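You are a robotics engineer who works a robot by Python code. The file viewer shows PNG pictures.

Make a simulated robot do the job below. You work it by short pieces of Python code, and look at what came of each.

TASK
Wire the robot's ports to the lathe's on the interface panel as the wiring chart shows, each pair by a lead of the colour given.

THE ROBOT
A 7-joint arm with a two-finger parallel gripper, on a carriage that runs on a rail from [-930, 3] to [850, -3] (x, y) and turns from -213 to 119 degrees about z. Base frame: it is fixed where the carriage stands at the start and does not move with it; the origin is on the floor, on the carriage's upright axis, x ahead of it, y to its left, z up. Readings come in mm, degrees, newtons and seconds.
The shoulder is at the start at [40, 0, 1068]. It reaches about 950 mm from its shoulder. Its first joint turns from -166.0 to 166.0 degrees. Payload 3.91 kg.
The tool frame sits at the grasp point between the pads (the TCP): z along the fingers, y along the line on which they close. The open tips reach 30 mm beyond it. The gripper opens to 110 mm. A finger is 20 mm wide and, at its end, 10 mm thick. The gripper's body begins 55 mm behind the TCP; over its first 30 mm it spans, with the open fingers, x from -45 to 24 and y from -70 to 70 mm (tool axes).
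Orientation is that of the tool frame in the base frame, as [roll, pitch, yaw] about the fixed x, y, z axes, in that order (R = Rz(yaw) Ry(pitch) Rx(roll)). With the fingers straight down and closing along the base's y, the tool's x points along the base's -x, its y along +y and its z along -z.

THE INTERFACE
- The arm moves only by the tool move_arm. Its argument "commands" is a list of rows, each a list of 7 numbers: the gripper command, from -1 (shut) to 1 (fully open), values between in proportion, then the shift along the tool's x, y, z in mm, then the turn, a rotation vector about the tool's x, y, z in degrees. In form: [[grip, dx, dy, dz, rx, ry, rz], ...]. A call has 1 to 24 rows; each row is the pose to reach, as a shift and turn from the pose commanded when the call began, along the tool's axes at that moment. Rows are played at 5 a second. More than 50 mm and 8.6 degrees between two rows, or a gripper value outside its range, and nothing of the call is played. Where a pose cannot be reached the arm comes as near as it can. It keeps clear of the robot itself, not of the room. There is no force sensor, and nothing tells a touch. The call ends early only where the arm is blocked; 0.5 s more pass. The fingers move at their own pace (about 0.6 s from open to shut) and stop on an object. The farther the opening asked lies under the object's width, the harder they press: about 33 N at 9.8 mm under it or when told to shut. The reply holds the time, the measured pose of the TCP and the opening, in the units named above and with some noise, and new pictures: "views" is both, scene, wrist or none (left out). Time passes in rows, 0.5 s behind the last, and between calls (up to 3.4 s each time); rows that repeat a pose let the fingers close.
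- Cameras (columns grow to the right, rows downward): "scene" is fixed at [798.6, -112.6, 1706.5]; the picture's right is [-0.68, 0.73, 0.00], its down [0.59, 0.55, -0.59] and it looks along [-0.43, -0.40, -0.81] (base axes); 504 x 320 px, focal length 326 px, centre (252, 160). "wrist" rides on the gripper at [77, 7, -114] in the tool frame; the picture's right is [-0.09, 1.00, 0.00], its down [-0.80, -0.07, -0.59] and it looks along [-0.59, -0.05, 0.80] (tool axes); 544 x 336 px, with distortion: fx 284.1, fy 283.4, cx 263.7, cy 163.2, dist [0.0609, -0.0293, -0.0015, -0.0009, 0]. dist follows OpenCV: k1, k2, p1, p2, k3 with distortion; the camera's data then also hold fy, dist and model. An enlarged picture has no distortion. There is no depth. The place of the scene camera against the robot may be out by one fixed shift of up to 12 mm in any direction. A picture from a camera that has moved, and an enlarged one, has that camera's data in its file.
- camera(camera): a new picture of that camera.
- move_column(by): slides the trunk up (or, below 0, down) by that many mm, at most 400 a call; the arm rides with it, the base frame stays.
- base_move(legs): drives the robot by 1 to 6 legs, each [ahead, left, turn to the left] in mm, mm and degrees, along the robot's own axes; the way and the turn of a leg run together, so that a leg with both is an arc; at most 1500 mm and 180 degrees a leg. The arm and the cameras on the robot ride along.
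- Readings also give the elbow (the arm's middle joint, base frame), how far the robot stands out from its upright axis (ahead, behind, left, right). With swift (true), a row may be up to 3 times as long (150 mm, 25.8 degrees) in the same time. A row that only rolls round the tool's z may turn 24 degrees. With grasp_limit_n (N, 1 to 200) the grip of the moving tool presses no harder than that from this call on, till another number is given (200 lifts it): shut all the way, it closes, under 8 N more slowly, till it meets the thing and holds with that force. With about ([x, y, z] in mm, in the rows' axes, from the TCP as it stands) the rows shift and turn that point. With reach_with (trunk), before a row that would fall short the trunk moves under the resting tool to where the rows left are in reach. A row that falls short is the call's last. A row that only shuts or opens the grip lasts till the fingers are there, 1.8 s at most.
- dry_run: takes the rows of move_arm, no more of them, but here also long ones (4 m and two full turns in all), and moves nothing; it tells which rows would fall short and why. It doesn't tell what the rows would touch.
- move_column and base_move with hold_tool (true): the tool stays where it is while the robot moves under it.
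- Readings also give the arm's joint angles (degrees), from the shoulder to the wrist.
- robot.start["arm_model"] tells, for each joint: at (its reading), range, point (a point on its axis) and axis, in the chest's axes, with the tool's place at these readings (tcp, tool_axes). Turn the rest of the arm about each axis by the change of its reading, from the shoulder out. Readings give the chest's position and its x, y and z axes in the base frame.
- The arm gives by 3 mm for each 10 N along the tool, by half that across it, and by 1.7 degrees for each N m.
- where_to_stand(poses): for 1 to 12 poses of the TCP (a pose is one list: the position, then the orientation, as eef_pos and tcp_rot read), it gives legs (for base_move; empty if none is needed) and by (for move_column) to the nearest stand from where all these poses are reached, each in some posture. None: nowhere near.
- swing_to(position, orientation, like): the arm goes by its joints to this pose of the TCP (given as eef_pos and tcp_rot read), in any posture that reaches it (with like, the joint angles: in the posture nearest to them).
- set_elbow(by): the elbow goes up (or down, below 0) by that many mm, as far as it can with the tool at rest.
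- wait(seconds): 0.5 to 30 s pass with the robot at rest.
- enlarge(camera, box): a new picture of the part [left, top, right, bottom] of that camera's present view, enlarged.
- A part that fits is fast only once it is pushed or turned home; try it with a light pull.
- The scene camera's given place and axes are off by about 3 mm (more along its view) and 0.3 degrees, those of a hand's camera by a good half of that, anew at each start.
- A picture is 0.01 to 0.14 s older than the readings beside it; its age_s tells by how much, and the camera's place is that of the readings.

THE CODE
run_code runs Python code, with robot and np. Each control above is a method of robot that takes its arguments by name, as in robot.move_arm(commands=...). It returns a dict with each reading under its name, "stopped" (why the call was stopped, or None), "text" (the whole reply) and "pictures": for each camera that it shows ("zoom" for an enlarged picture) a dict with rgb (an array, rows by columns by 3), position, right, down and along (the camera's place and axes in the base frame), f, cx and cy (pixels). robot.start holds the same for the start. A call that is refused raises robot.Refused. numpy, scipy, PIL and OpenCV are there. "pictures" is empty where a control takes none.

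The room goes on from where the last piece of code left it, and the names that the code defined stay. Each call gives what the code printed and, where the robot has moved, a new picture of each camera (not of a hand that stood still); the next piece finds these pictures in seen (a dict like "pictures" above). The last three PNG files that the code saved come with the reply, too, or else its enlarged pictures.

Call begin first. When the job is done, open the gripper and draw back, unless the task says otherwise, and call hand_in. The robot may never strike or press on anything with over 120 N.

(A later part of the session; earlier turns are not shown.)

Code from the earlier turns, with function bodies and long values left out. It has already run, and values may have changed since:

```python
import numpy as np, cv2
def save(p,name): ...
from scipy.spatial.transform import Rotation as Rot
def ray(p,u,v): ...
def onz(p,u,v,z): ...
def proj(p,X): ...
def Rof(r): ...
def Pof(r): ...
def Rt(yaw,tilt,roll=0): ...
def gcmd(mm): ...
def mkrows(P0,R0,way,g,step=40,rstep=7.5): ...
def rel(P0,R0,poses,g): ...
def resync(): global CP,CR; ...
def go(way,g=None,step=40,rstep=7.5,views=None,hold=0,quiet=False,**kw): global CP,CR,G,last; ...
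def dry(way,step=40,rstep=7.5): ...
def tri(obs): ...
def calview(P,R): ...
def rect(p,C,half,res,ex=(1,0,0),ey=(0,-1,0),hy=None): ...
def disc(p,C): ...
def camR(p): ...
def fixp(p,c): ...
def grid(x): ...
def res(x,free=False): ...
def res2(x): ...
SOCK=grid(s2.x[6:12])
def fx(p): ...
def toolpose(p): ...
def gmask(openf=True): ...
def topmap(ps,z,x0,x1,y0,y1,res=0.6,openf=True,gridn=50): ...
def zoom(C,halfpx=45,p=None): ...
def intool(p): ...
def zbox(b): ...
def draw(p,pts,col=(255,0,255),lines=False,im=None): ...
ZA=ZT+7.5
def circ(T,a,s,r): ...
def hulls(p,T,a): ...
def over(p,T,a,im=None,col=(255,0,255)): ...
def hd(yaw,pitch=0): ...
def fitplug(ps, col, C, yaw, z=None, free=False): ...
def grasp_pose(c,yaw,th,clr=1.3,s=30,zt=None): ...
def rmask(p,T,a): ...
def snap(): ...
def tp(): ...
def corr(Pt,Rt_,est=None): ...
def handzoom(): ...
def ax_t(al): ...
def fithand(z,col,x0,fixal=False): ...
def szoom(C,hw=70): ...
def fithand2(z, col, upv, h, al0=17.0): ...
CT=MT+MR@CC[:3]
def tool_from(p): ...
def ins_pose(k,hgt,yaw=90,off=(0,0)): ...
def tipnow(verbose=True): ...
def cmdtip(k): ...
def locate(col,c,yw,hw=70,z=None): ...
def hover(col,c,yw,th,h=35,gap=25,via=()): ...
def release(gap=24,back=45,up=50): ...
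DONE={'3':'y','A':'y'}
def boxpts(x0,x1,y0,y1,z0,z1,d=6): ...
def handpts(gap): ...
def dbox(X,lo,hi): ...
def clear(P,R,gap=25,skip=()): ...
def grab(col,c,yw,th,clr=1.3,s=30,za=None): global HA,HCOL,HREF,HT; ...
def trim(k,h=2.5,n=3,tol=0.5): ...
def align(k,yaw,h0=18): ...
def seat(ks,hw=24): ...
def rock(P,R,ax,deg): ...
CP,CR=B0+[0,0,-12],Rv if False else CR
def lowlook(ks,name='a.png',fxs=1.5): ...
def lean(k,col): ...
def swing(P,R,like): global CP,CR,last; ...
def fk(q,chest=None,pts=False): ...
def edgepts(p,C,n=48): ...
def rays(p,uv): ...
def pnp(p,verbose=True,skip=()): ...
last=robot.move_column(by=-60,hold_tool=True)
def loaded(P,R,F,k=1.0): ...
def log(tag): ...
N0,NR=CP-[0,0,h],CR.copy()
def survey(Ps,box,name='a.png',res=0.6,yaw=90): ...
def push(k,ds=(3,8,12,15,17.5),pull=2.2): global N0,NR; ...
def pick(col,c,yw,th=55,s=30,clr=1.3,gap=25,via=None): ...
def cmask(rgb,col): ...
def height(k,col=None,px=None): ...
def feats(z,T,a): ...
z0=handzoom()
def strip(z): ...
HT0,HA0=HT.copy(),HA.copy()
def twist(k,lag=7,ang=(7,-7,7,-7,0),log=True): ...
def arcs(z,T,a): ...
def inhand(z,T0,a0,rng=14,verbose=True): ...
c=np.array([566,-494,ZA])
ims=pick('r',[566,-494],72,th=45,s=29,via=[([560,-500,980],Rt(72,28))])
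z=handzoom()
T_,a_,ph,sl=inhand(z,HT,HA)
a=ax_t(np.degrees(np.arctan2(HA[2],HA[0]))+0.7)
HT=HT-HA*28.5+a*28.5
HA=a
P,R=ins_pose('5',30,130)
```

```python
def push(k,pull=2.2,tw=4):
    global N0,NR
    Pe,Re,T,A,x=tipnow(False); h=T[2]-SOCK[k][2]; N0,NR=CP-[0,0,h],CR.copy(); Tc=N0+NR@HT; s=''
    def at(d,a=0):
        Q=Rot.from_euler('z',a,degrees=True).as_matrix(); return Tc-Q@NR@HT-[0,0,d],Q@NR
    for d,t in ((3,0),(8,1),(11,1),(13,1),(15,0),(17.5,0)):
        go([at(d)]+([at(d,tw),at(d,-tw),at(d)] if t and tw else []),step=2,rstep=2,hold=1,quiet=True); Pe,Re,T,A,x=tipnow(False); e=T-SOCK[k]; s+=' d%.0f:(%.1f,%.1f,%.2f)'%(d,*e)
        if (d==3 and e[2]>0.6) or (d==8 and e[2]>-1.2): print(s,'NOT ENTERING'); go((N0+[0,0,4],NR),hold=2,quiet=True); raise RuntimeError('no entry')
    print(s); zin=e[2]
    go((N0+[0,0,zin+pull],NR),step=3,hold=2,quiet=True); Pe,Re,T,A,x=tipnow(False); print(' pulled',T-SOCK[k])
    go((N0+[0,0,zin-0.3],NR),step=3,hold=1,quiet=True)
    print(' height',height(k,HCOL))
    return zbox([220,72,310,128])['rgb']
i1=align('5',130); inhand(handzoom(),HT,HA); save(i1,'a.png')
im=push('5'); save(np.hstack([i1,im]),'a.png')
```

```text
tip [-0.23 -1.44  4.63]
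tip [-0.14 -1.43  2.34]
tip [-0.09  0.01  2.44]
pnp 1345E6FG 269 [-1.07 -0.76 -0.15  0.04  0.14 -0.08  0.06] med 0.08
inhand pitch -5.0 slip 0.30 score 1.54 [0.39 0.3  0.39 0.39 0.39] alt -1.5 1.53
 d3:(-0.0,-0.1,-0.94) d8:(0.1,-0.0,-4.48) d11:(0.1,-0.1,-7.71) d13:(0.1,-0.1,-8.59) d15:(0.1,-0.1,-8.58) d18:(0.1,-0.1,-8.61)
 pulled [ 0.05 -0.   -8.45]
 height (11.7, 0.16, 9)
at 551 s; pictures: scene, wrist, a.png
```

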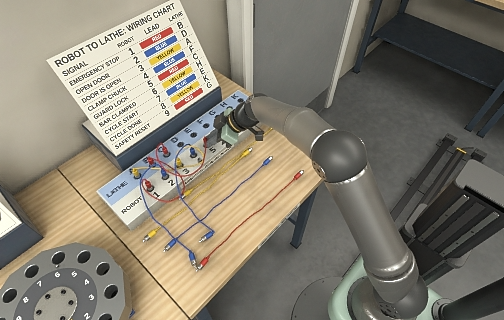

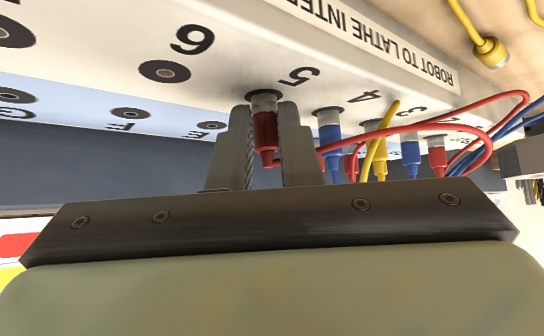

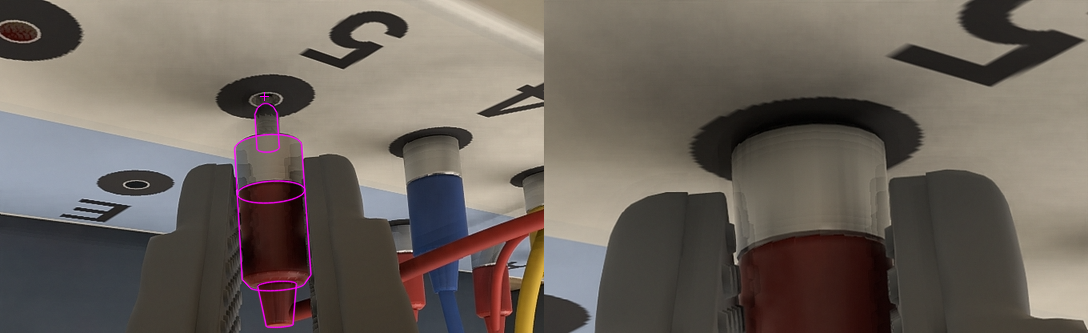

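```python
DONE['5']='r'
p=release(gap=23); save(p,'b.png')
go([([400,-530,1050],Rt(110,-20)),([560,-490,1050],Rt(90,10))],quiet=True)
SV=survey([[630,-500,1040]],(480,800,-600,-350),res=0.6)
```

```text
at 558 s; pictures: scene, wrist, b.png, a.png
```

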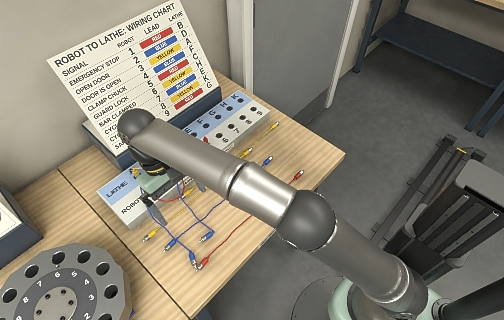

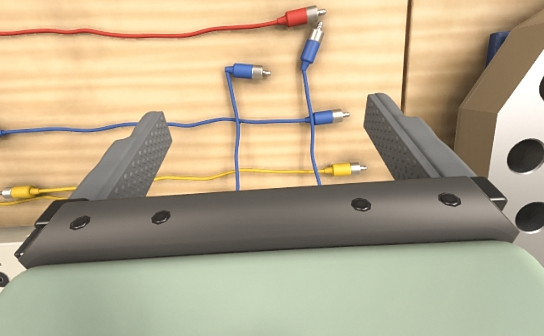

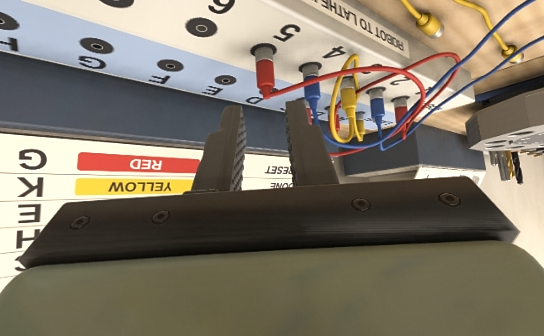

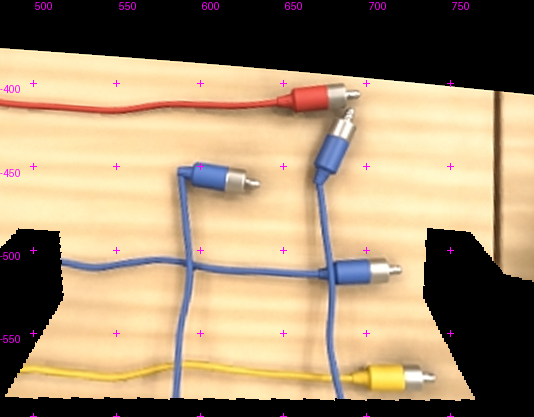

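```python
Pg,Rg=grasp_pose(np.array([679,-443,ZA]),67,55); dry([(Pg+[0,0,110],Rt(67,35)),(Pg+[0,0,35],Rg),(Pg,Rg)])
go((CP,CR),g=gcmd(25),quiet=True)
ims=pick('b',[679,-443],67,th=55,s=30,gap=24)
z=handzoom(); T_,a_,ph,sl=inhand(z,HT,HA); print(last['joint angles'])
save(np.hstack(ims),'a.png')
```

```text
every row is in reach
[(21.4, 'house', 'bench'), (32.3, 'wrist', 'p1'), (33.2, 'wrist', 'p2')]
plug [ 677.73 -443.64  848.1 ] yaw 65.5 score 0.95
plug [ 678.78 -443.89  848.1 ] yaw 66.0 score 0.87
grab err [-0.22 -0.71 -0.14] [-1.14 -2.27  0.71] gap 13.7 HT [11.44  0.25 50.36] sc 0.83 [17.83  0.25]
inhand pitch -0.5 slip -0.15 score 1.53 [0.39 0.33 0.38 0.36 0.35] alt 2.5 1.43
[64.2, 48.0, -15.5, 69.9, 41.4, 111.3, 32.0]
at 565 s; pictures: scene, wrist, a.png
```

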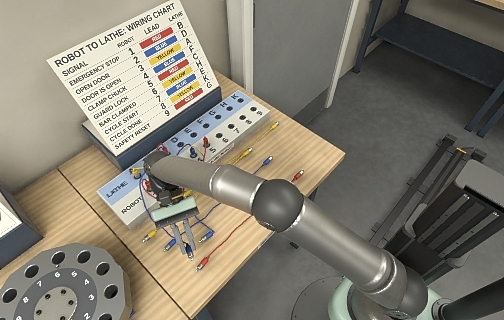

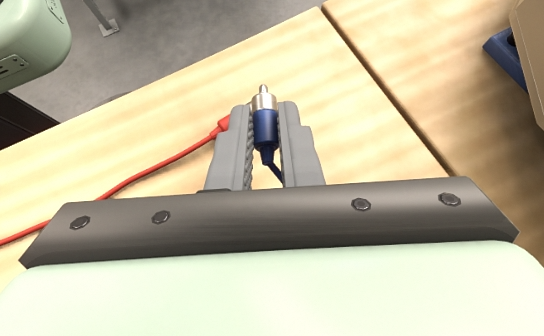

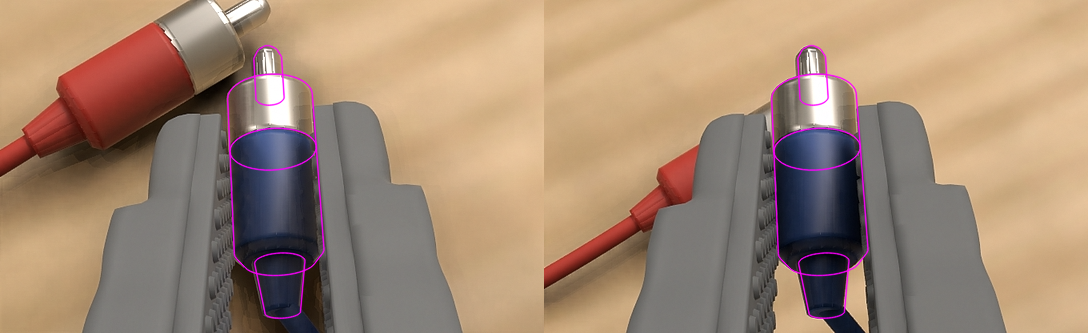

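```python
P,R=ins_pose('D',25,152); print(clear(*ins_pose('D',-9,152)))
go([([670,-490,1000],Rt(70,25)),([620,-590,1130],Rt(95,-20)),([510,-650,1150],Rt(125,-32)),([410,-680,1110],R)],step=25,rstep=5,hold=1,views='both')
save(szoom([520,-690,940],70),'b.png')
go([(P+[-35,0,70],R),(P+[-20,0,20],R),(P,R)],step=15,rstep=5,hold=2,views='both')
save(szoom([520,-690,930],70),'c.png')
```

```text
[(8.6, 'tips', 'panel'), (16.3, 'fing', 'p4'), (25.6, 'tips', 'p4')]
at [ 410.5 -680.1 1111.5] err [ 0.5 -0.1  1.5] 0.49 gap 13.7 J [97.0, 42.1, -7.0, 38.9, 38.4, 88.4, -71.3]
at [ 443.6 -729.6  957.6] err [-0.56  0.5  -0.29] 0.63 gap 13.7 J [93.7, 49.6, -5.3, 49.6, 38.8, 71.0, -78.8]
at 576 s; pictures: scene, wrist, b.png, c.png
```

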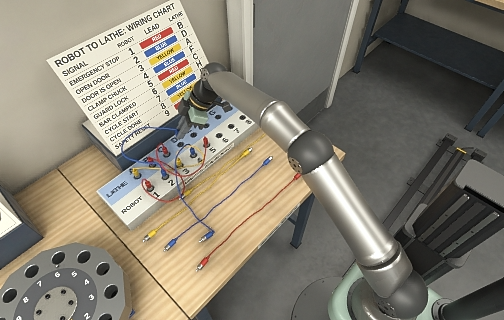

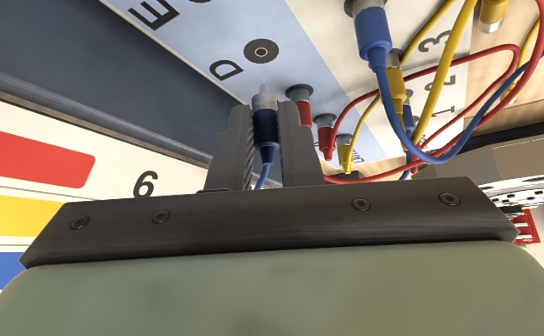

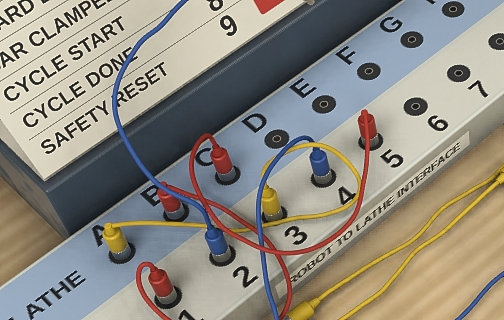

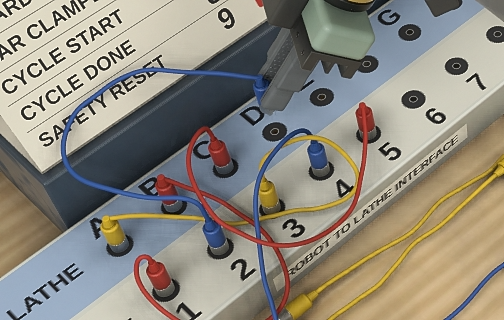

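```python
inhand(handzoom(),HT,HA)
i1=align('D',152); save(i1,'a.png')
im=push('D'); save(np.hstack([i1,im]),'a.png')
```

```text
inhand pitch -0.5 slip -0.00 score 1.39 [0.35 0.27 0.38 0.25 0.38] alt 2.5 1.08
tip [0.49 0.41 3.33]
tip [ 0.05 -0.2   2.96]
pnp 1ABCDE 132 [-0.87  0.48  0.84  0.    0.07  0.    0.1 ] med 0.08
 d3:(0.4,0.3,-1.47) d8:(0.4,0.4,-4.34) d11:(0.4,0.3,-7.85) d13:(0.4,0.3,-8.72) d15:(0.3,0.3,-8.70) d18:(0.3,0.4,-8.67)
 pulled [ 0.24  0.48 -8.49]
 height (11.9, 0.52, 9)
at 589 s; pictures: scene, wrist, a.png
```

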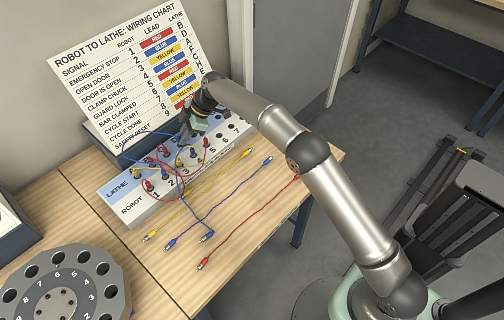

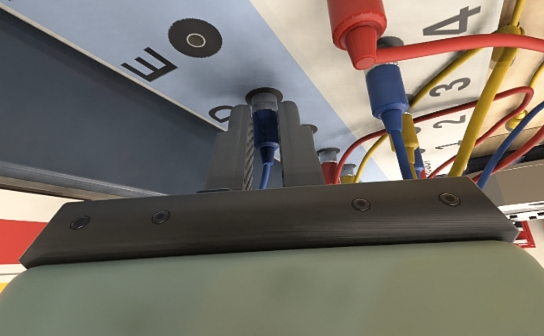

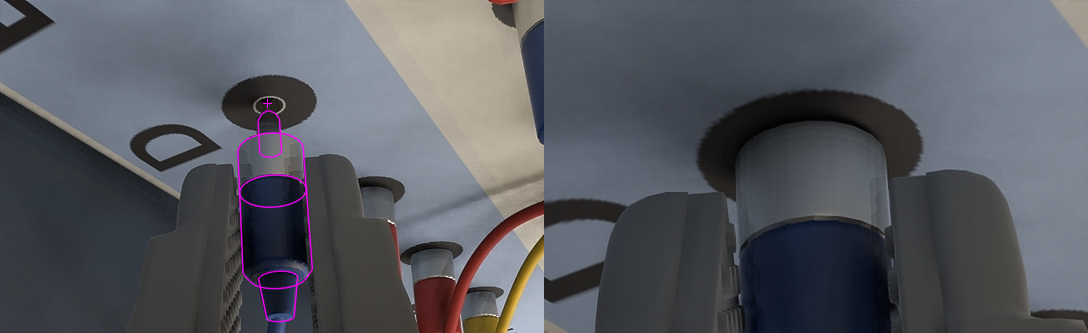

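```python
DONE['D']='b'
p=release(gap=23,back=40,up=70); save(p,'b.png')
go([([340,-600,1070],Rt(145,-20)),([320,-510,1050],Rt(160,20))],g=gcmd(25),quiet=True)
save(szoom([500,-680,910],70),'c.png')
ims=pick('b',[281,-501],178)
z=handzoom(); inhand(z,HT,HA); save(np.hstack(ims),'a.png')
```

```text
[(21.4, 'house', 'bench'), (38.6, 'rail', 'bench'), (49.1, 'rail', 'panel')]
plug [ 302.47 -504.68  848.1 ] yaw 178.9 score 0.82
plug [ 303.96 -503.65  848.1 ] yaw 180.6 score 0.89
grab err [-1.11  0.21 -0.07] [-1.08  0.3  -0.08] gap 13.7 HT [11.41  0.02 49.81] sc 0.87 [17.39  0.02]
inhand pitch 1.0 slip 0.30 score 1.42 [0.38 0.3  0.39 0.27 0.32] alt -2.5 1.22
at 602 s; pictures: scene, wrist, b.png, c.png, a.png
```

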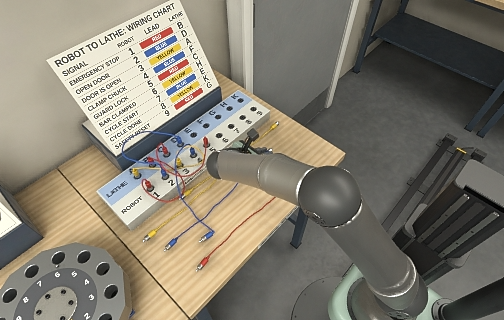

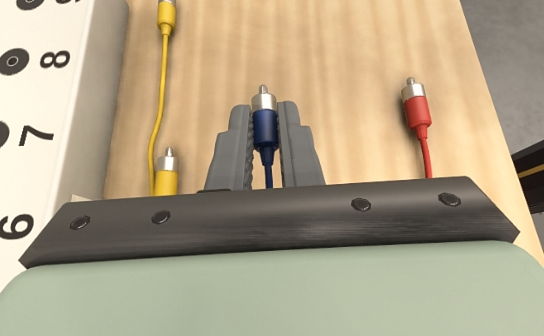

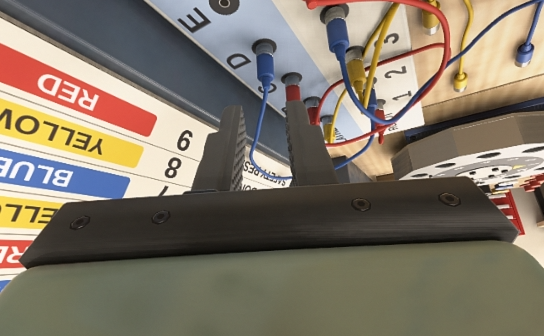

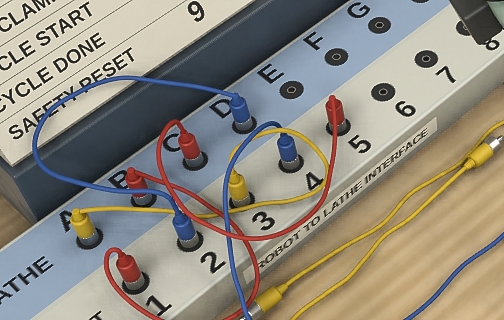

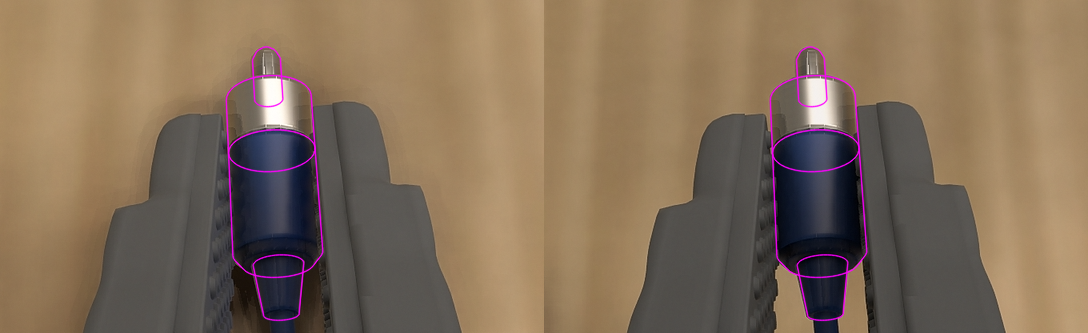

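```python
go([([230,-495,915],Rt(180,52)),([165,-485,915],Rt(180,45))],step=15,rstep=5,hold=1,views='both')
save(szoom([540,-500,860],70),'b.png')
P,R=ins_pose('E',25,150); print(clear(*ins_pose('E',-9,150)))
go([([230,-510,1000],Rt(178,15)),([310,-590,1040],Rt(165,-25)),(P+[-40,30,70],R),(P+[-15,0,15],R),(P,R)],step=22,rstep=5,hold=2,views='both')
save(szoom([470,-630,900],85),'c.png')
```

```text
at [ 167.3 -481.8  914.8] err [ 2.3  3.2 -0.2] 0.47 gap 13.3 J [80.3, 26.3, -27.3, 105.4, -44.8, 47.5, -74.1]
[(8.1, 'tips', 'panel'), (15.0, 'fing', 'p5'), (25.0, 'tips', 'p5')]
at [ 389.2 -729.2  957.7] err [0.21 0.   0.25] 0.15 gap 13.3 J [98.9, 50.9, -3.9, 47.1, 37.8, 73.4, -80.0]
at 612 s; pictures: scene, wrist, b.png, c.png
```

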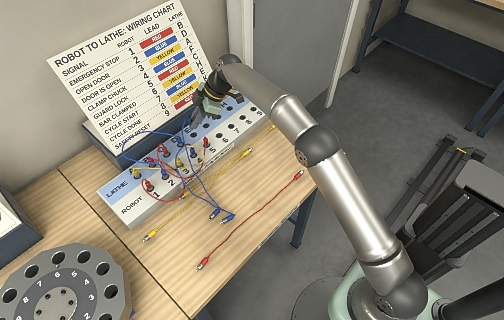

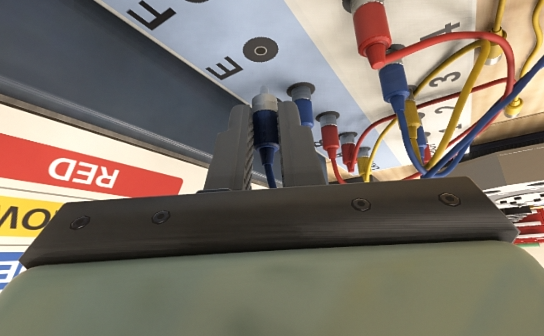

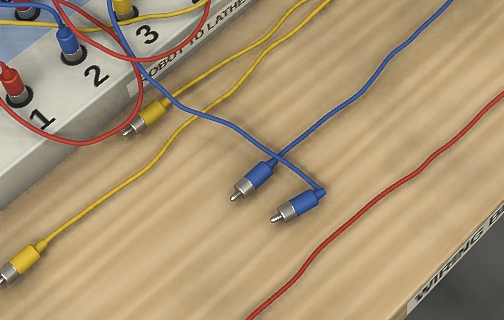

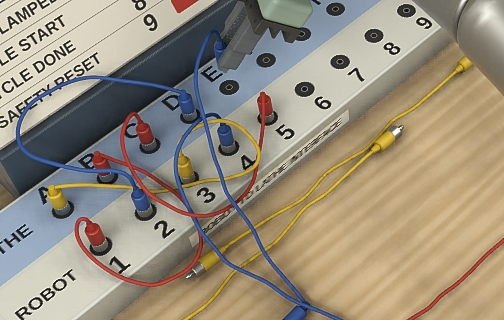

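```python
inhand(handzoom(),HT,HA)
i1=align('E',150); save(i1,'a.png')
im=push('E'); save(np.hstack([i1,im]),'a.png')
```

```text
inhand pitch 1.0 slip -0.30 score 1.31 [0.34 0.27 0.39 0.28 0.26] alt 4.0 1.06
tip [ 1.16 -0.98  3.65]
tip [0.3  1.2  3.05]
tip [ 0.29 -0.24  1.78]
pnp 1ABC4D5EF 195 [ 0.78 -0.22  0.54  0.03  0.09  0.06  0.17] med 0.09
 d3:(-0.1,0.0,-1.67) d8:(-0.0,0.1,-4.63) d11:(-0.1,0.1,-6.34) d13:(-0.0,0.1,-9.05) d15:(0.0,0.1,-9.07) d18:(0.0,0.1,-9.08)
 pulled [ 0.01  0.15 -9.12]
 height (11.35, 1.08, 9)
at 627 s; pictures: scene, wrist, a.png
```

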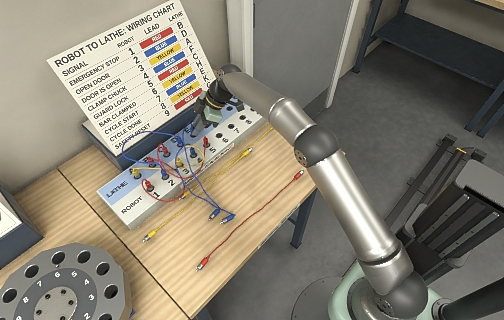

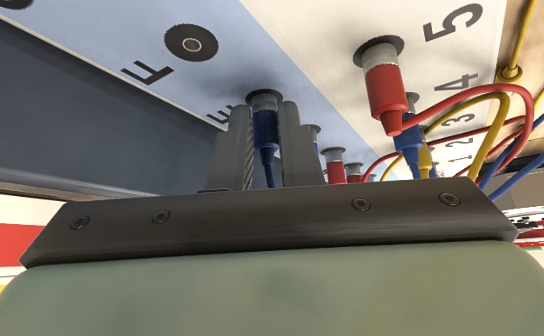

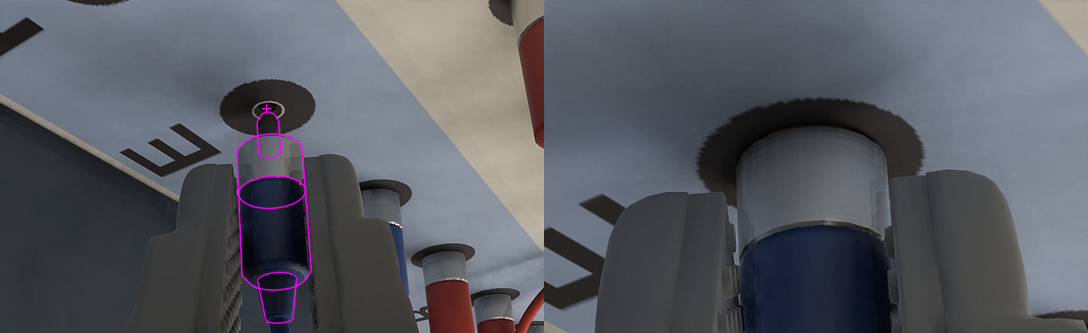

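```python
DONE['E']='b'
p=release(gap=23,back=40,up=70)
go([([290,-610,1070],Rt(140,-20)),([280,-520,1060],Rt(100,10))],quiet=True)
save(szoom([480,-620,890],85),'b.png')
SV=survey([[250,-580,1020],[480,-560,1050],[520,-480,1030]],(110,790,-650,-350),res=0.6)
```

```text
at 637 s; pictures: scene, wrist, b.png, a.png
```

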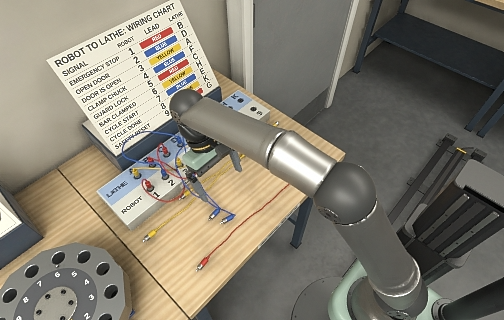

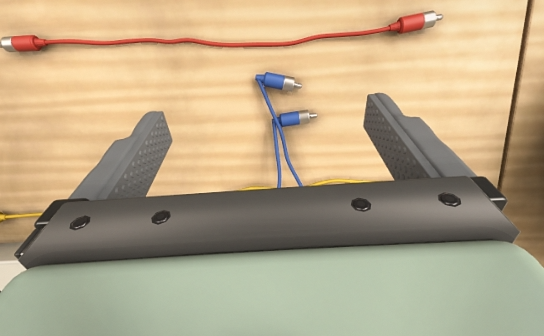

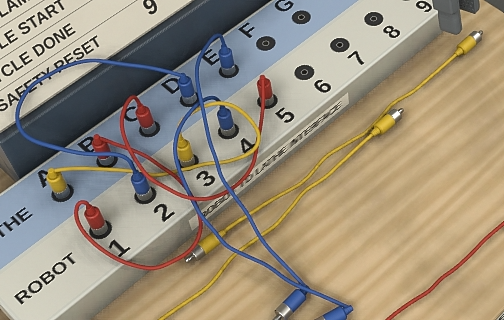

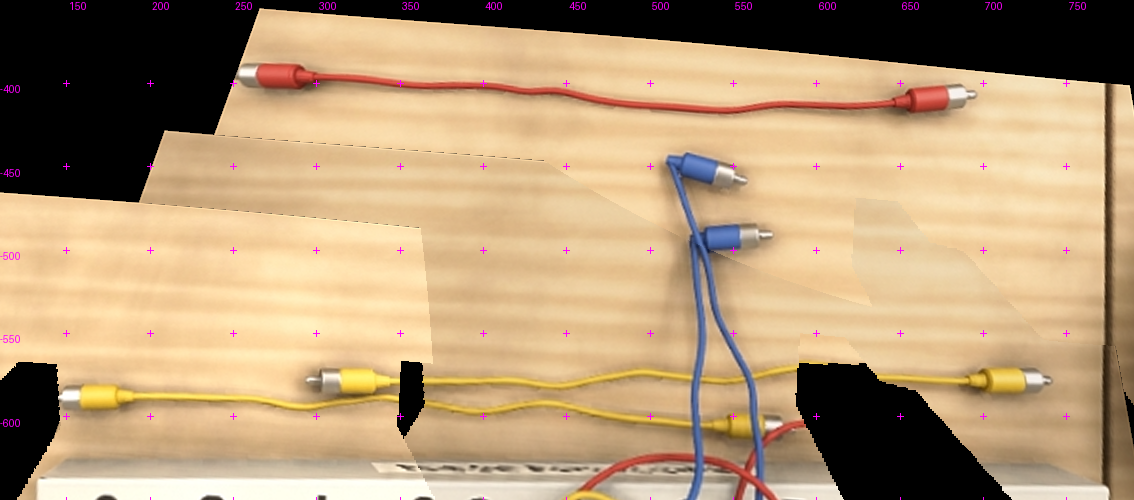

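```python
def relay(col,c,yw,cn,ywn,th=25,s=30,clr=1.5,lift=12,gap=24,mid=()):
    c=np.r_[c[:2],ZA]; Pg,Rg=grasp_pose(c,yw,th,s=s); print(clear(Pg,Rg,gap))
    c,yw,sc,i0=hover(col,c,yw,th,h=30,gap=gap,via=[(Pg+[0,0,100],Rg)])
    if sc<0.8: save(i0,'a.png'); raise RuntimeError('doubtful')
    Pg,Rg=grasp_pose(c,yw,th,clr=clr,s=s); P1,R1=corr(Pg,Rg); go((P1+[0,0,6],R1),step=10,hold=1,quiet=True)
    go(corr(Pg,Rg),step=4,hold=1,quiet=True); go((CP,CR),g=-1,hold=2,quiet=True); print('gap',last['finger_gap']); i1=handzoom()['rgb']
    if not 12.8<last['finger_gap']<14.3: save(np.hstack([i0,i1]),'a.png'); raise RuntimeError('odd gap')
    cn=np.r_[cn[:2],ZA]; Pn,Rn=grasp_pose(cn,ywn,th,clr=clr,s=s)
    go([(CP+[0,0,lift],CR)]+list(mid)+[(Pn+[0,0,lift],Rn)],step=14,rstep=5,hold=1,quiet=True)
    go(corr(Pn+[0,0,0.3],Rn),step=6,hold=2,quiet=True)
    go((CP,CR),g=gcmd(gap),hold=2,quiet=True); go((CP+[0,0,30],CR),step=12,hold=1,quiet=True,views='both')
    c,yw,sc,i2=locate(col,cn,ywn); save(np.hstack([i0,i1,i2]),'a.png'); return c,yw
go(([520,-460,1010],Rt(30,25)),g=gcmd(24),quiet=True)
c,yw=relay('b',np.array([529,-451.]),-17,np.array([533,-443.]),22,s=16)
```

```text
[(63.5, 'house', 'bench'), (72.4, 'rail', 'bench'), (96.2, 'body', 'bench')]
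plug [ 528.13 -451.41  848.1 ] yaw -14.7 score 0.95
gap 13.9
plug [ 534.63 -441.23  848.1 ] yaw 23.0 score 0.96
at 651 s; pictures: scene, wrist, a.png
```

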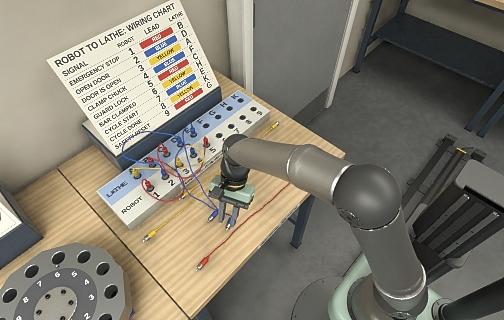

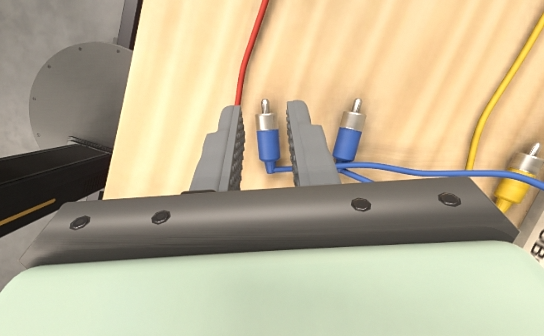

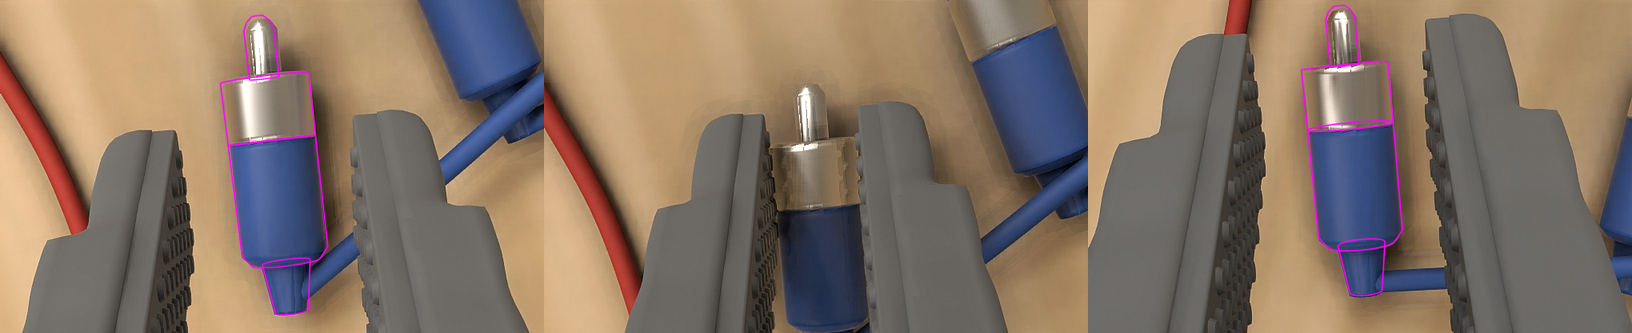

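```python
ims=pick('b',c,yw,th=55,s=29,gap=24,via=[(grasp_pose(c,yw,40)[0]+[0,0,45],Rt(yw,40))])
z=handzoom(); inhand(z,HT,HA); save(np.hstack(ims),'a.png')
go([([540,-490,1000],Rt(40,25)),([520,-560,1110],Rt(80,-10)),([470,-630,1190],Rt(115,-30))],step=20,rstep=5,hold=2,views='both')
save(szoom([480,-640,940],90),'b.png')
```

```text
[(21.4, 'house', 'bench'), (38.6, 'rail', 'bench'), (49.2, 'body', 'bench')]
plug [ 532.91 -443.11  848.1 ] yaw 23.1 score 0.93
plug [ 534.06 -442.02  848.1 ] yaw 23.8 score 0.87
grab err [ 0.74 -1.13 -1.14] [ 0.74 -1.12 -1.24] gap 13.4 HT [11.2   0.26 47.24] sc 0.82 [15.09  0.26]
inhand pitch 0.5 slip -0.45 score 1.59 [0.38 0.37 0.38 0.38 0.39] alt 3.5 1.43
at [ 471.5 -629.  1190. ] err [1.5 1.  0. ] 0.58 gap 13.4 J [76.9, 24.6, -19.9, 54.9, 22.8, 75.0, -28.9]
at 663 s; pictures: scene, wrist, a.png, b.png
```

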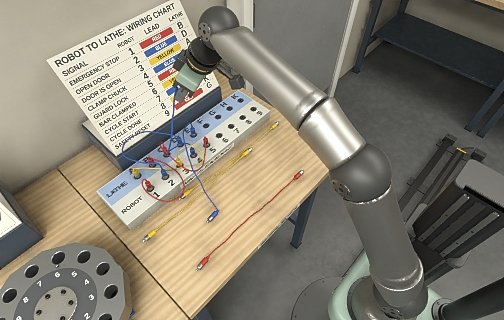

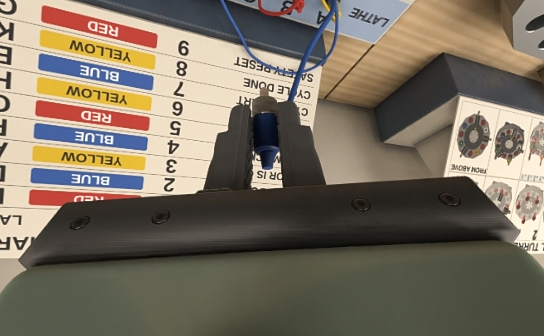

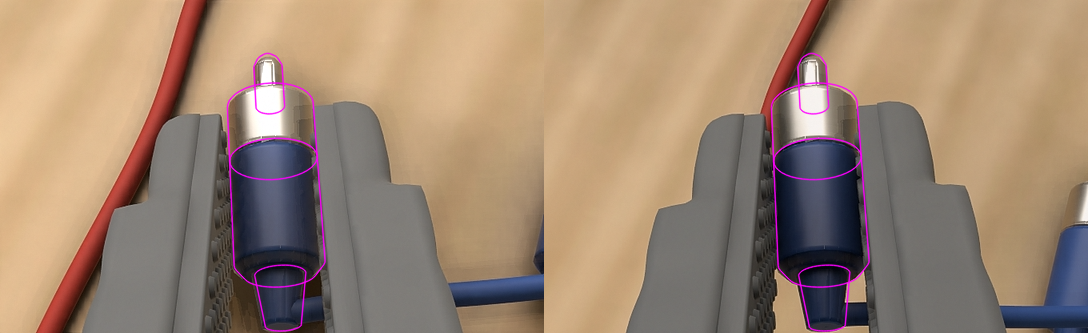

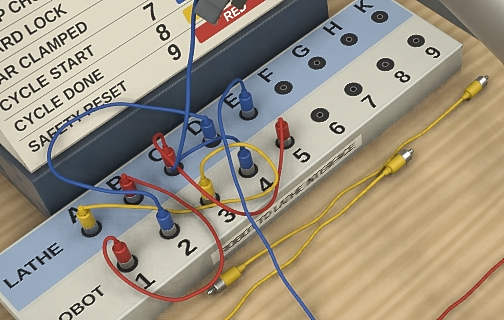

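```python
rayd=(HT-HA*28-CT); rayd[1]=0; rayd/=np.linalg.norm(rayd); HT=HT+0.7*rayd-0.3*HA; HT[1]=0; print(HT)
P,R=ins_pose('F',25,150); print(clear(*ins_pose('F',-9,150)))
go([([440,-650,1228],Rt(130,-33)),([370,-670,1210],R)],step=12,rstep=5,hold=2,views='both',quiet=True)
save(szoom([460,-660,950],80),'b.png')
go([([310,-700,1110],R),(P+[-30,0,60],R),(P+[-15,0,15],R),(P,R)],step=15,rstep=5,hold=2,views='both')
save(szoom([450,-660,920],80),'c.png')
```

```text
[10.68  0.   47.6 ]
[(5.8, 'tips', 'panel'), (25.2, 'fing', 'panel'), (32.5, 'tips', 'pE')]
!!! STOP None [45.  15.7 12.9] 13.1692276267457
t: 665.6
eef_pos: [415.0, -654.3, 1222.9]
tcp_rot: [-179.8, 33.9, 137.0]
finger_gap: 13.4
joint angles: [96.8, 45.8, -9.6, 11.4, 36.4, 101.0, -45.6]
elbow: [374.9, -297.2, 1164.3]
out of reach, approached as far as the arm can: row 8 (row 8: the arm is stretched; short by 6.0 mm and 1.0 degrees)
joints allow a turn about the tool's z of: [220.0, -120.0]
trunk travel left (down, up): [-373.0, 217.0]
robot x, y, heading: [378.0, -3.3, -0.8]
stands out: [682.0, 1519.0, 220.0, 686.0]
chest position: [378.6, -1.9, 928.0]
chest axes: [[1.0, -0.0098, 0.0], [0.0098, 1.0, -0.0001], [0.0, 0.0001, 1.0]]
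Traceback (most recent call last):
  File "code106", line 4, in <module>
    go([([440,-650,1228],Rt(130,-33)),([370,-670,1210],R)],step=12,rstep=5,hold=2,views='both',quiet=True)
    ~~^^^^^^^^^^^^^^^^^^^^^^^^^^^^^^^^^^^^^^^^^^^^^^^^^^^^^^^^^^^^^^^^^^^^^^^^^^^^^^^^^^^^^^^^^^^^^^^^^^^^
  File "code5", line 39, in go
    print('!!! STOP',last['stopped'],e,er); print(last['text']); resync(); raise RuntimeError('stopped')
                                                                           ^^^^^^^^^^^^^^^^^^^^^^^^^^^^^
RuntimeError: stopped
at 666 s; pictures: scene, wrist
```

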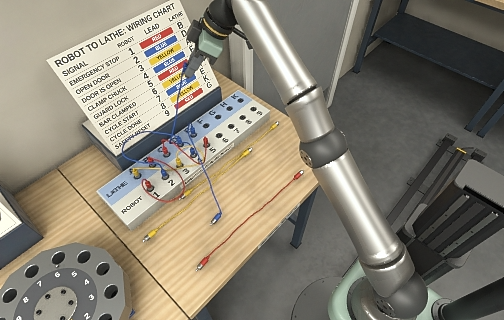

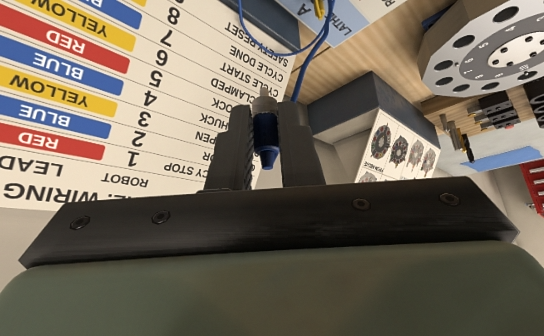

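```python
save(szoom([460,-660,950],80),'b.png')
go([([390,-650,1170],Rt(142,-35)),([330,-680,1090],R),(P+[-30,0,60],R),(P+[-15,0,15],R),(P,R)],step=15,rstep=5,hold=2,views='both')
save(szoom([450,-660,920],80),'c.png')
```

```text
!!! STOP None [-23.9    2.54  60.96] 0.13311447502161983
t: 669.9
eef_pos: [309.6, -726.6, 1016.1]
tcp_rot: [179.9, 35.2, 149.9]
finger_gap: 13.4
joint angles: [106.4, 63.1, -6.0, 13.6, 40.0, 94.4, -72.8]
elbow: [308.7, -341.1, 1062.9]
out of reach, approached as far as the arm can: row 18 (row 18: the arm is stretched; short by 6.0 mm and 0.0 degrees)
joints allow a turn about the tool's z of: [240.0, -100.0]
trunk travel left (down, up): [-373.0, 217.0]
robot x, y, heading: [378.0, -3.2, -0.8]
stands out: [682.0, 1519.0, 220.0, 767.0]
chest position: [377.8, -1.8, 926.4]
chest axes: [[1.0, -0.0098, 0.0], [0.0098, 1.0, -0.0001], [0.0, 0.0001, 1.0]]
Traceback (most recent call last):
  File "code107", line 3, in <module>
    go([([390,-650,1170],Rt(142,-35)),([330,-680,1090],R),(P+[-30,0,60],R),(P+[-15,0,15],R),(P,R)],step=15,rstep=5,hold=2,views='both')
    ~~^^^^^^^^^^^^^^^^^^^^^^^^^^^^^^^^^^^^^^^^^^^^^^^^^^^^^^^^^^^^^^^^^^^^^^^^^^^^^^^^^^^^^^^^^^^^^^^^^^^^^^^^^^^^^^^^^^^^^^^^^^^^^^^^^
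  File "code5", line 39, in go
    print('!!! STOP',last['stopped'],e,er); print(last['text']); resync(); raise RuntimeError('stopped')
                                                                           ^^^^^^^^^^^^^^^^^^^^^^^^^^^^^
RuntimeError: stopped
at 670 s; pictures: scene, wrist, b.png
```

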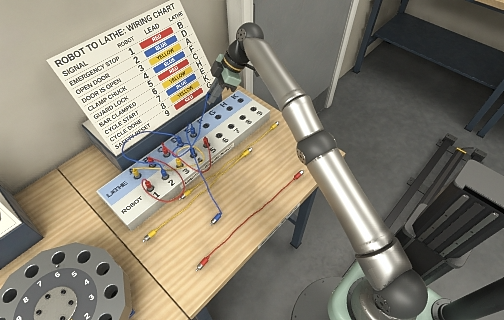

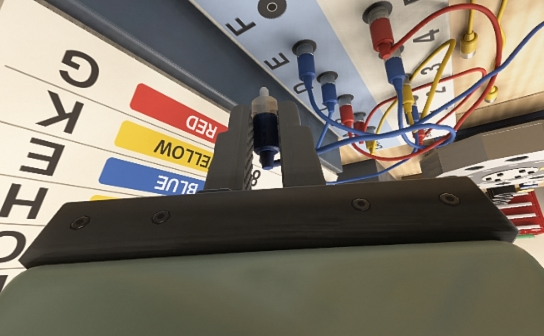

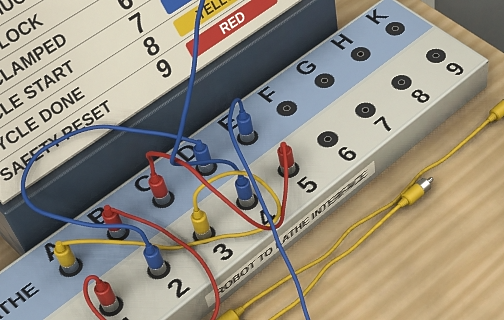

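```python
last=robot.move_column(by=50,hold_tool=True); print(last['stopped'],Pof(last),last['joint angles'])
last=robot.base_move(legs=[[-160,0,0]],hold_tool=True); print(last['text']); resync()
go((CP,CR),hold=1,views='both'); pnp(snap())
dry([(P+[-15,0,15],R),(P,R),ins_pose('F',-17,150)])
```

```text
None [ 308.3 -725.7 1016. ] [105.1, 56.4, -6.9, 35.4, 40.6, 82.7, -82.3]
t: 675.3
eef_pos: [310.0, -725.7, 1016.2]
tcp_rot: [179.8, 35.2, 149.9]
finger_gap: 13.3
joint angles: [91.3, 47.7, -6.1, 51.7, 39.1, 69.2, -75.9]
elbow: [243.7, -308.9, 1204.4]
trunk travel left (down, up): [-423.0, 167.0]
robot x, y, heading: [219.2, 0.5, -0.7]
stands out: [841.0, 1361.0, 220.0, 767.0]
chest position: [220.1, -1.1, 978.1]
chest axes: [[1.0, -0.0098, -0.0001], [0.0098, 1.0, 0.0], [0.0001, 0.0, 1.0]]
at [ 309.7 -725.8 1016.2] err [-0.3 -0.1  0. ] 0.00 gap 13.3 J [91.3, 47.7, -6.1, 51.7, 39.1, 69.1, -75.9]
pnp ABCD5EF 141 [ 0.99 -1.07  0.59  0.07  0.09  0.01  0.14] med 0.05
every row is in reach
at 676 s; pictures: scene, wrist
```

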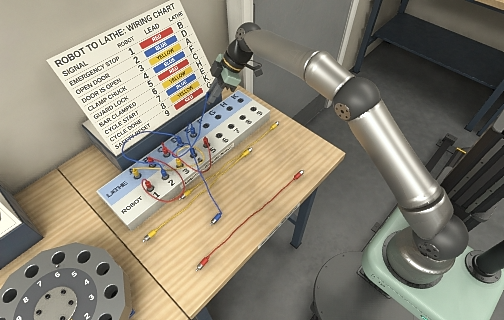

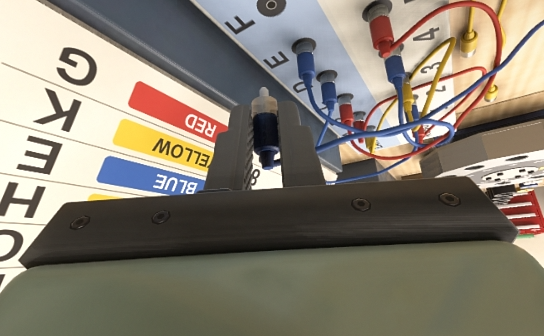

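```python
go([(P+[-15,0,15],R),(P,R)],step=15,rstep=5,hold=2,quiet=True)
inhand(handzoom(),HT,HA)
i1=align('F',150); save(i1,'a.png'); save(szoom([430,-680,920],70),'b.png')
```

```text
inhand pitch 0.0 slip -0.15 score 1.42 [0.33 0.3  0.38 0.27 0.39] alt 3.0 1.13
tip [0.43 0.54 3.69]
tip [0.41 0.58 2.68]
tip [ 0.37 -0.88  2.57]
tip [-0.31 -0.11  2.58]
pnp B4D5E6FG 215 [-1.   -0.83  2.18 -0.04  0.14  0.03  0.13] med 0.07
at 682 s; pictures: scene, wrist, a.png, b.png
```

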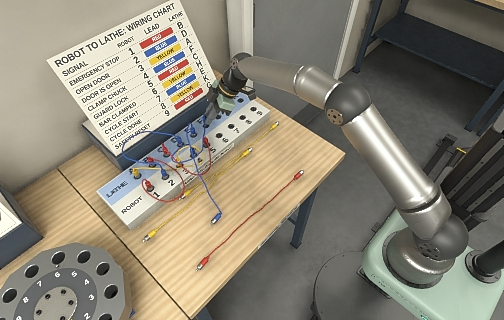

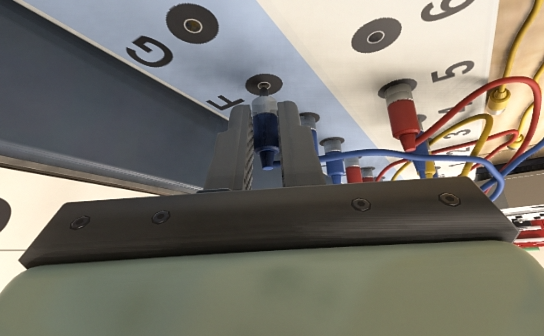

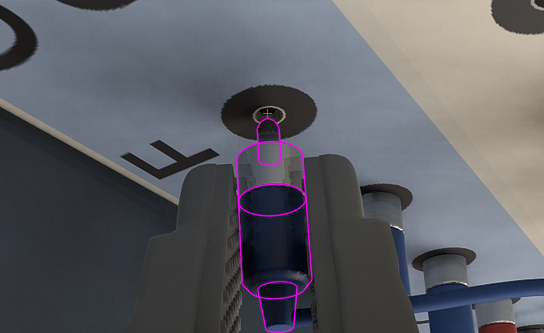

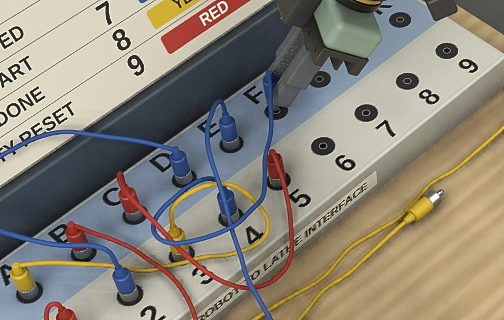

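```python
im=push('F'); save(im,'a.png')
```

```text
d3:(-0.4,0.4,-1.14) d8:(-0.4,0.4,-4.12) d11:(-0.4,0.4,-7.40) d13:(-0.4,0.4,-8.55) d15:(-0.5,0.4,-8.49) d18:(-0.4,0.4,-8.54)
 pulled [-0.48  0.45 -8.42]
 height (11.7, 0.06, 9)
at 695 s; pictures: scene, wrist, a.png
```

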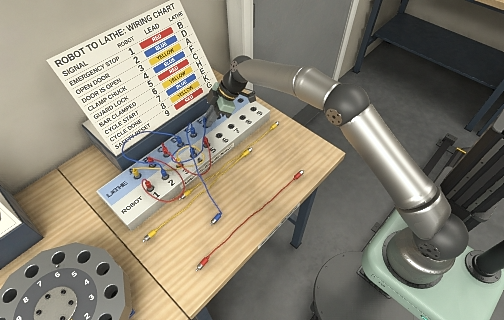

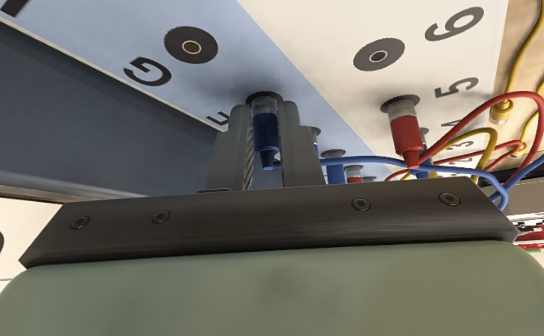

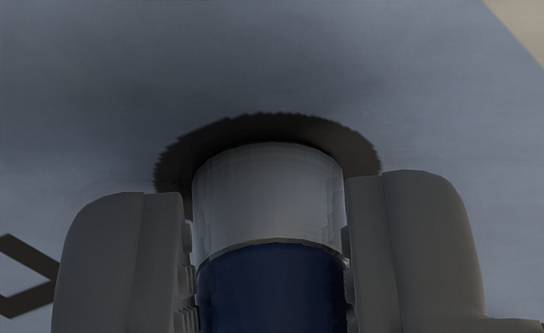

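```python
DONE['F']='b'
p=release(gap=23,back=40,up=70)
go([([230,-600,1050],Rt(160,-10)),([190,-575,1000],Rt(175,30))],g=gcmd(25),quiet=True)
save(szoom([420,-640,900],85),'b.png')
c=np.array([169,-588,ZA])
for th in (45,42,40): print(th,clear(*grasp_pose(c,180,th)))
c,yw,sc,im=hover('y',c,180,41); save(im,'a.png')
```

```text
45 [(6.5, 'fing', 'panel'), (7.1, 'rail', 'panel'), (13.0, 'house', 'panel')]
42 [(6.5, 'fing', 'panel'), (10.7, 'rail', 'panel'), (13.0, 'house', 'panel')]
40 [(6.5, 'fing', 'panel'), (13.0, 'house', 'panel'), (13.0, 'rail', 'panel')]
plug [ 169.91 -587.72  848.1 ] yaw 180.9 score 0.97
at 703 s; pictures: scene, wrist, b.png, a.png
```

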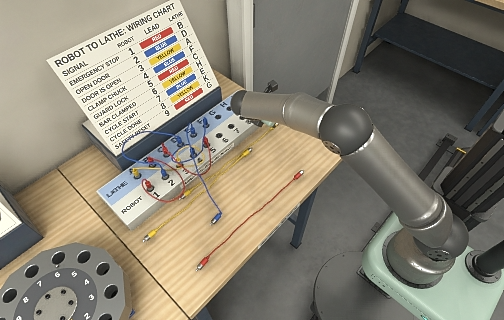

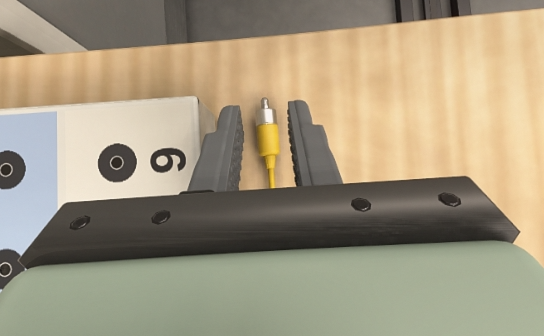

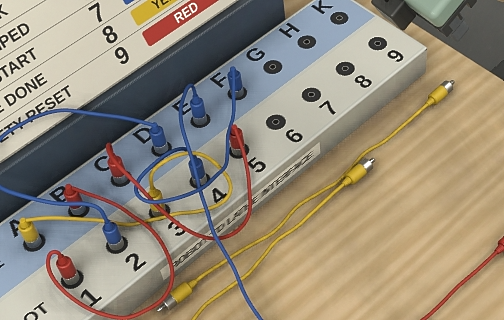

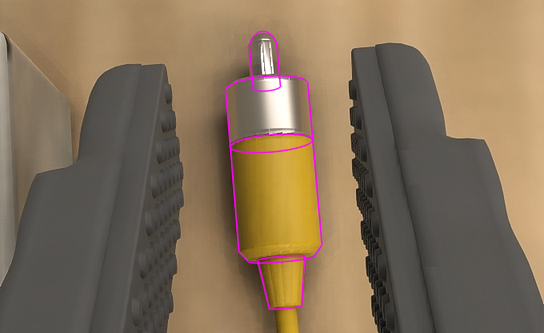

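```python
i1=grab('y',c,yw,41)
go([(CP+[0,8,45],CR)],step=12,hold=1,quiet=True); z=handzoom(); T_,a_,ph,sl=inhand(z,HT,HA); save(np.hstack([i1,over(z,HT,HA)]),'a.png')
way=[([170,-530,1000],Rt(180,20)),([230,-490,1120],Rt(175,-10)),([330,-480,1230],Rt(170,-30))]
dry(way)
go(way,step=15,rstep=5,hold=2,views='both'); save(szoom([420,-560,900],100),'b.png')
```

```text
plug [ 170.2 -587.   848.1] yaw 181.1 score 0.96
grab err [ 0.02 -0.92  0.74] [ 0.04 -0.92  0.74] gap 13.6 HT [17.96 -0.19 47.11] sc 0.94 [14.48 -0.19]
inhand pitch 0.5 slip -0.00 score 1.40 [0.37 0.31 0.38 0.28 0.29] alt 3.5 1.23
every row is in reach
at [ 330.6 -479.9 1230.2] err [0.6 0.1 0.2] 0.22 gap 13.6 J [81.3, 10.7, -14.7, 75.5, 32.5, 91.8, -84.5]
at 714 s; pictures: scene, wrist, a.png, b.png
```

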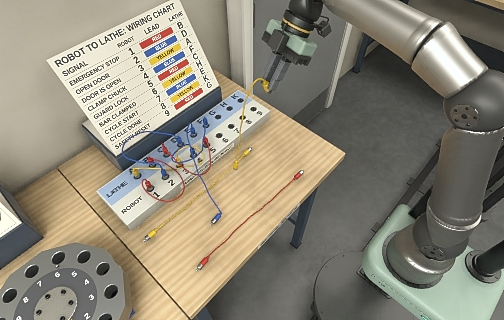

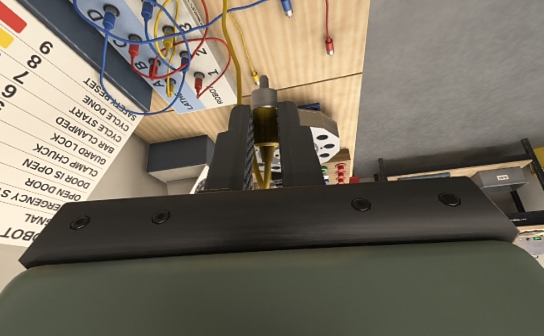

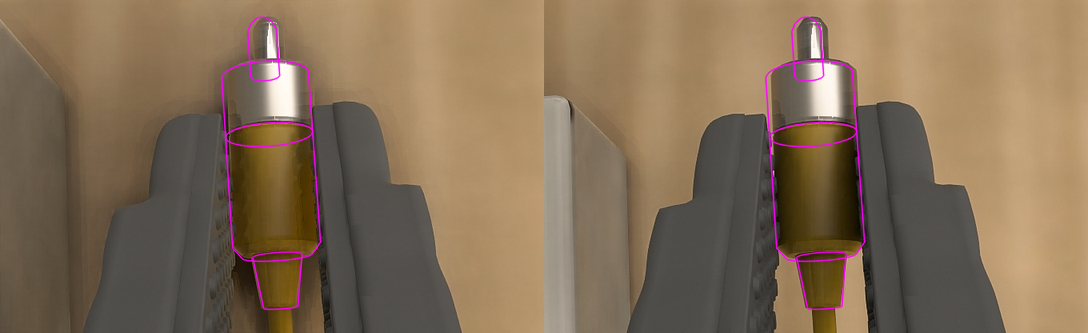

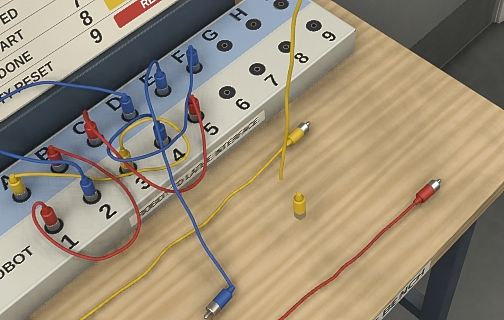

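```python
save(szoom([400,-520,880],45),'a.png')
last=robot.wait(seconds=4)
save(szoom([400,-520,880],45),'b.png')
```

```text
at 723 s; pictures: scene, wrist, a.png, b.png
```

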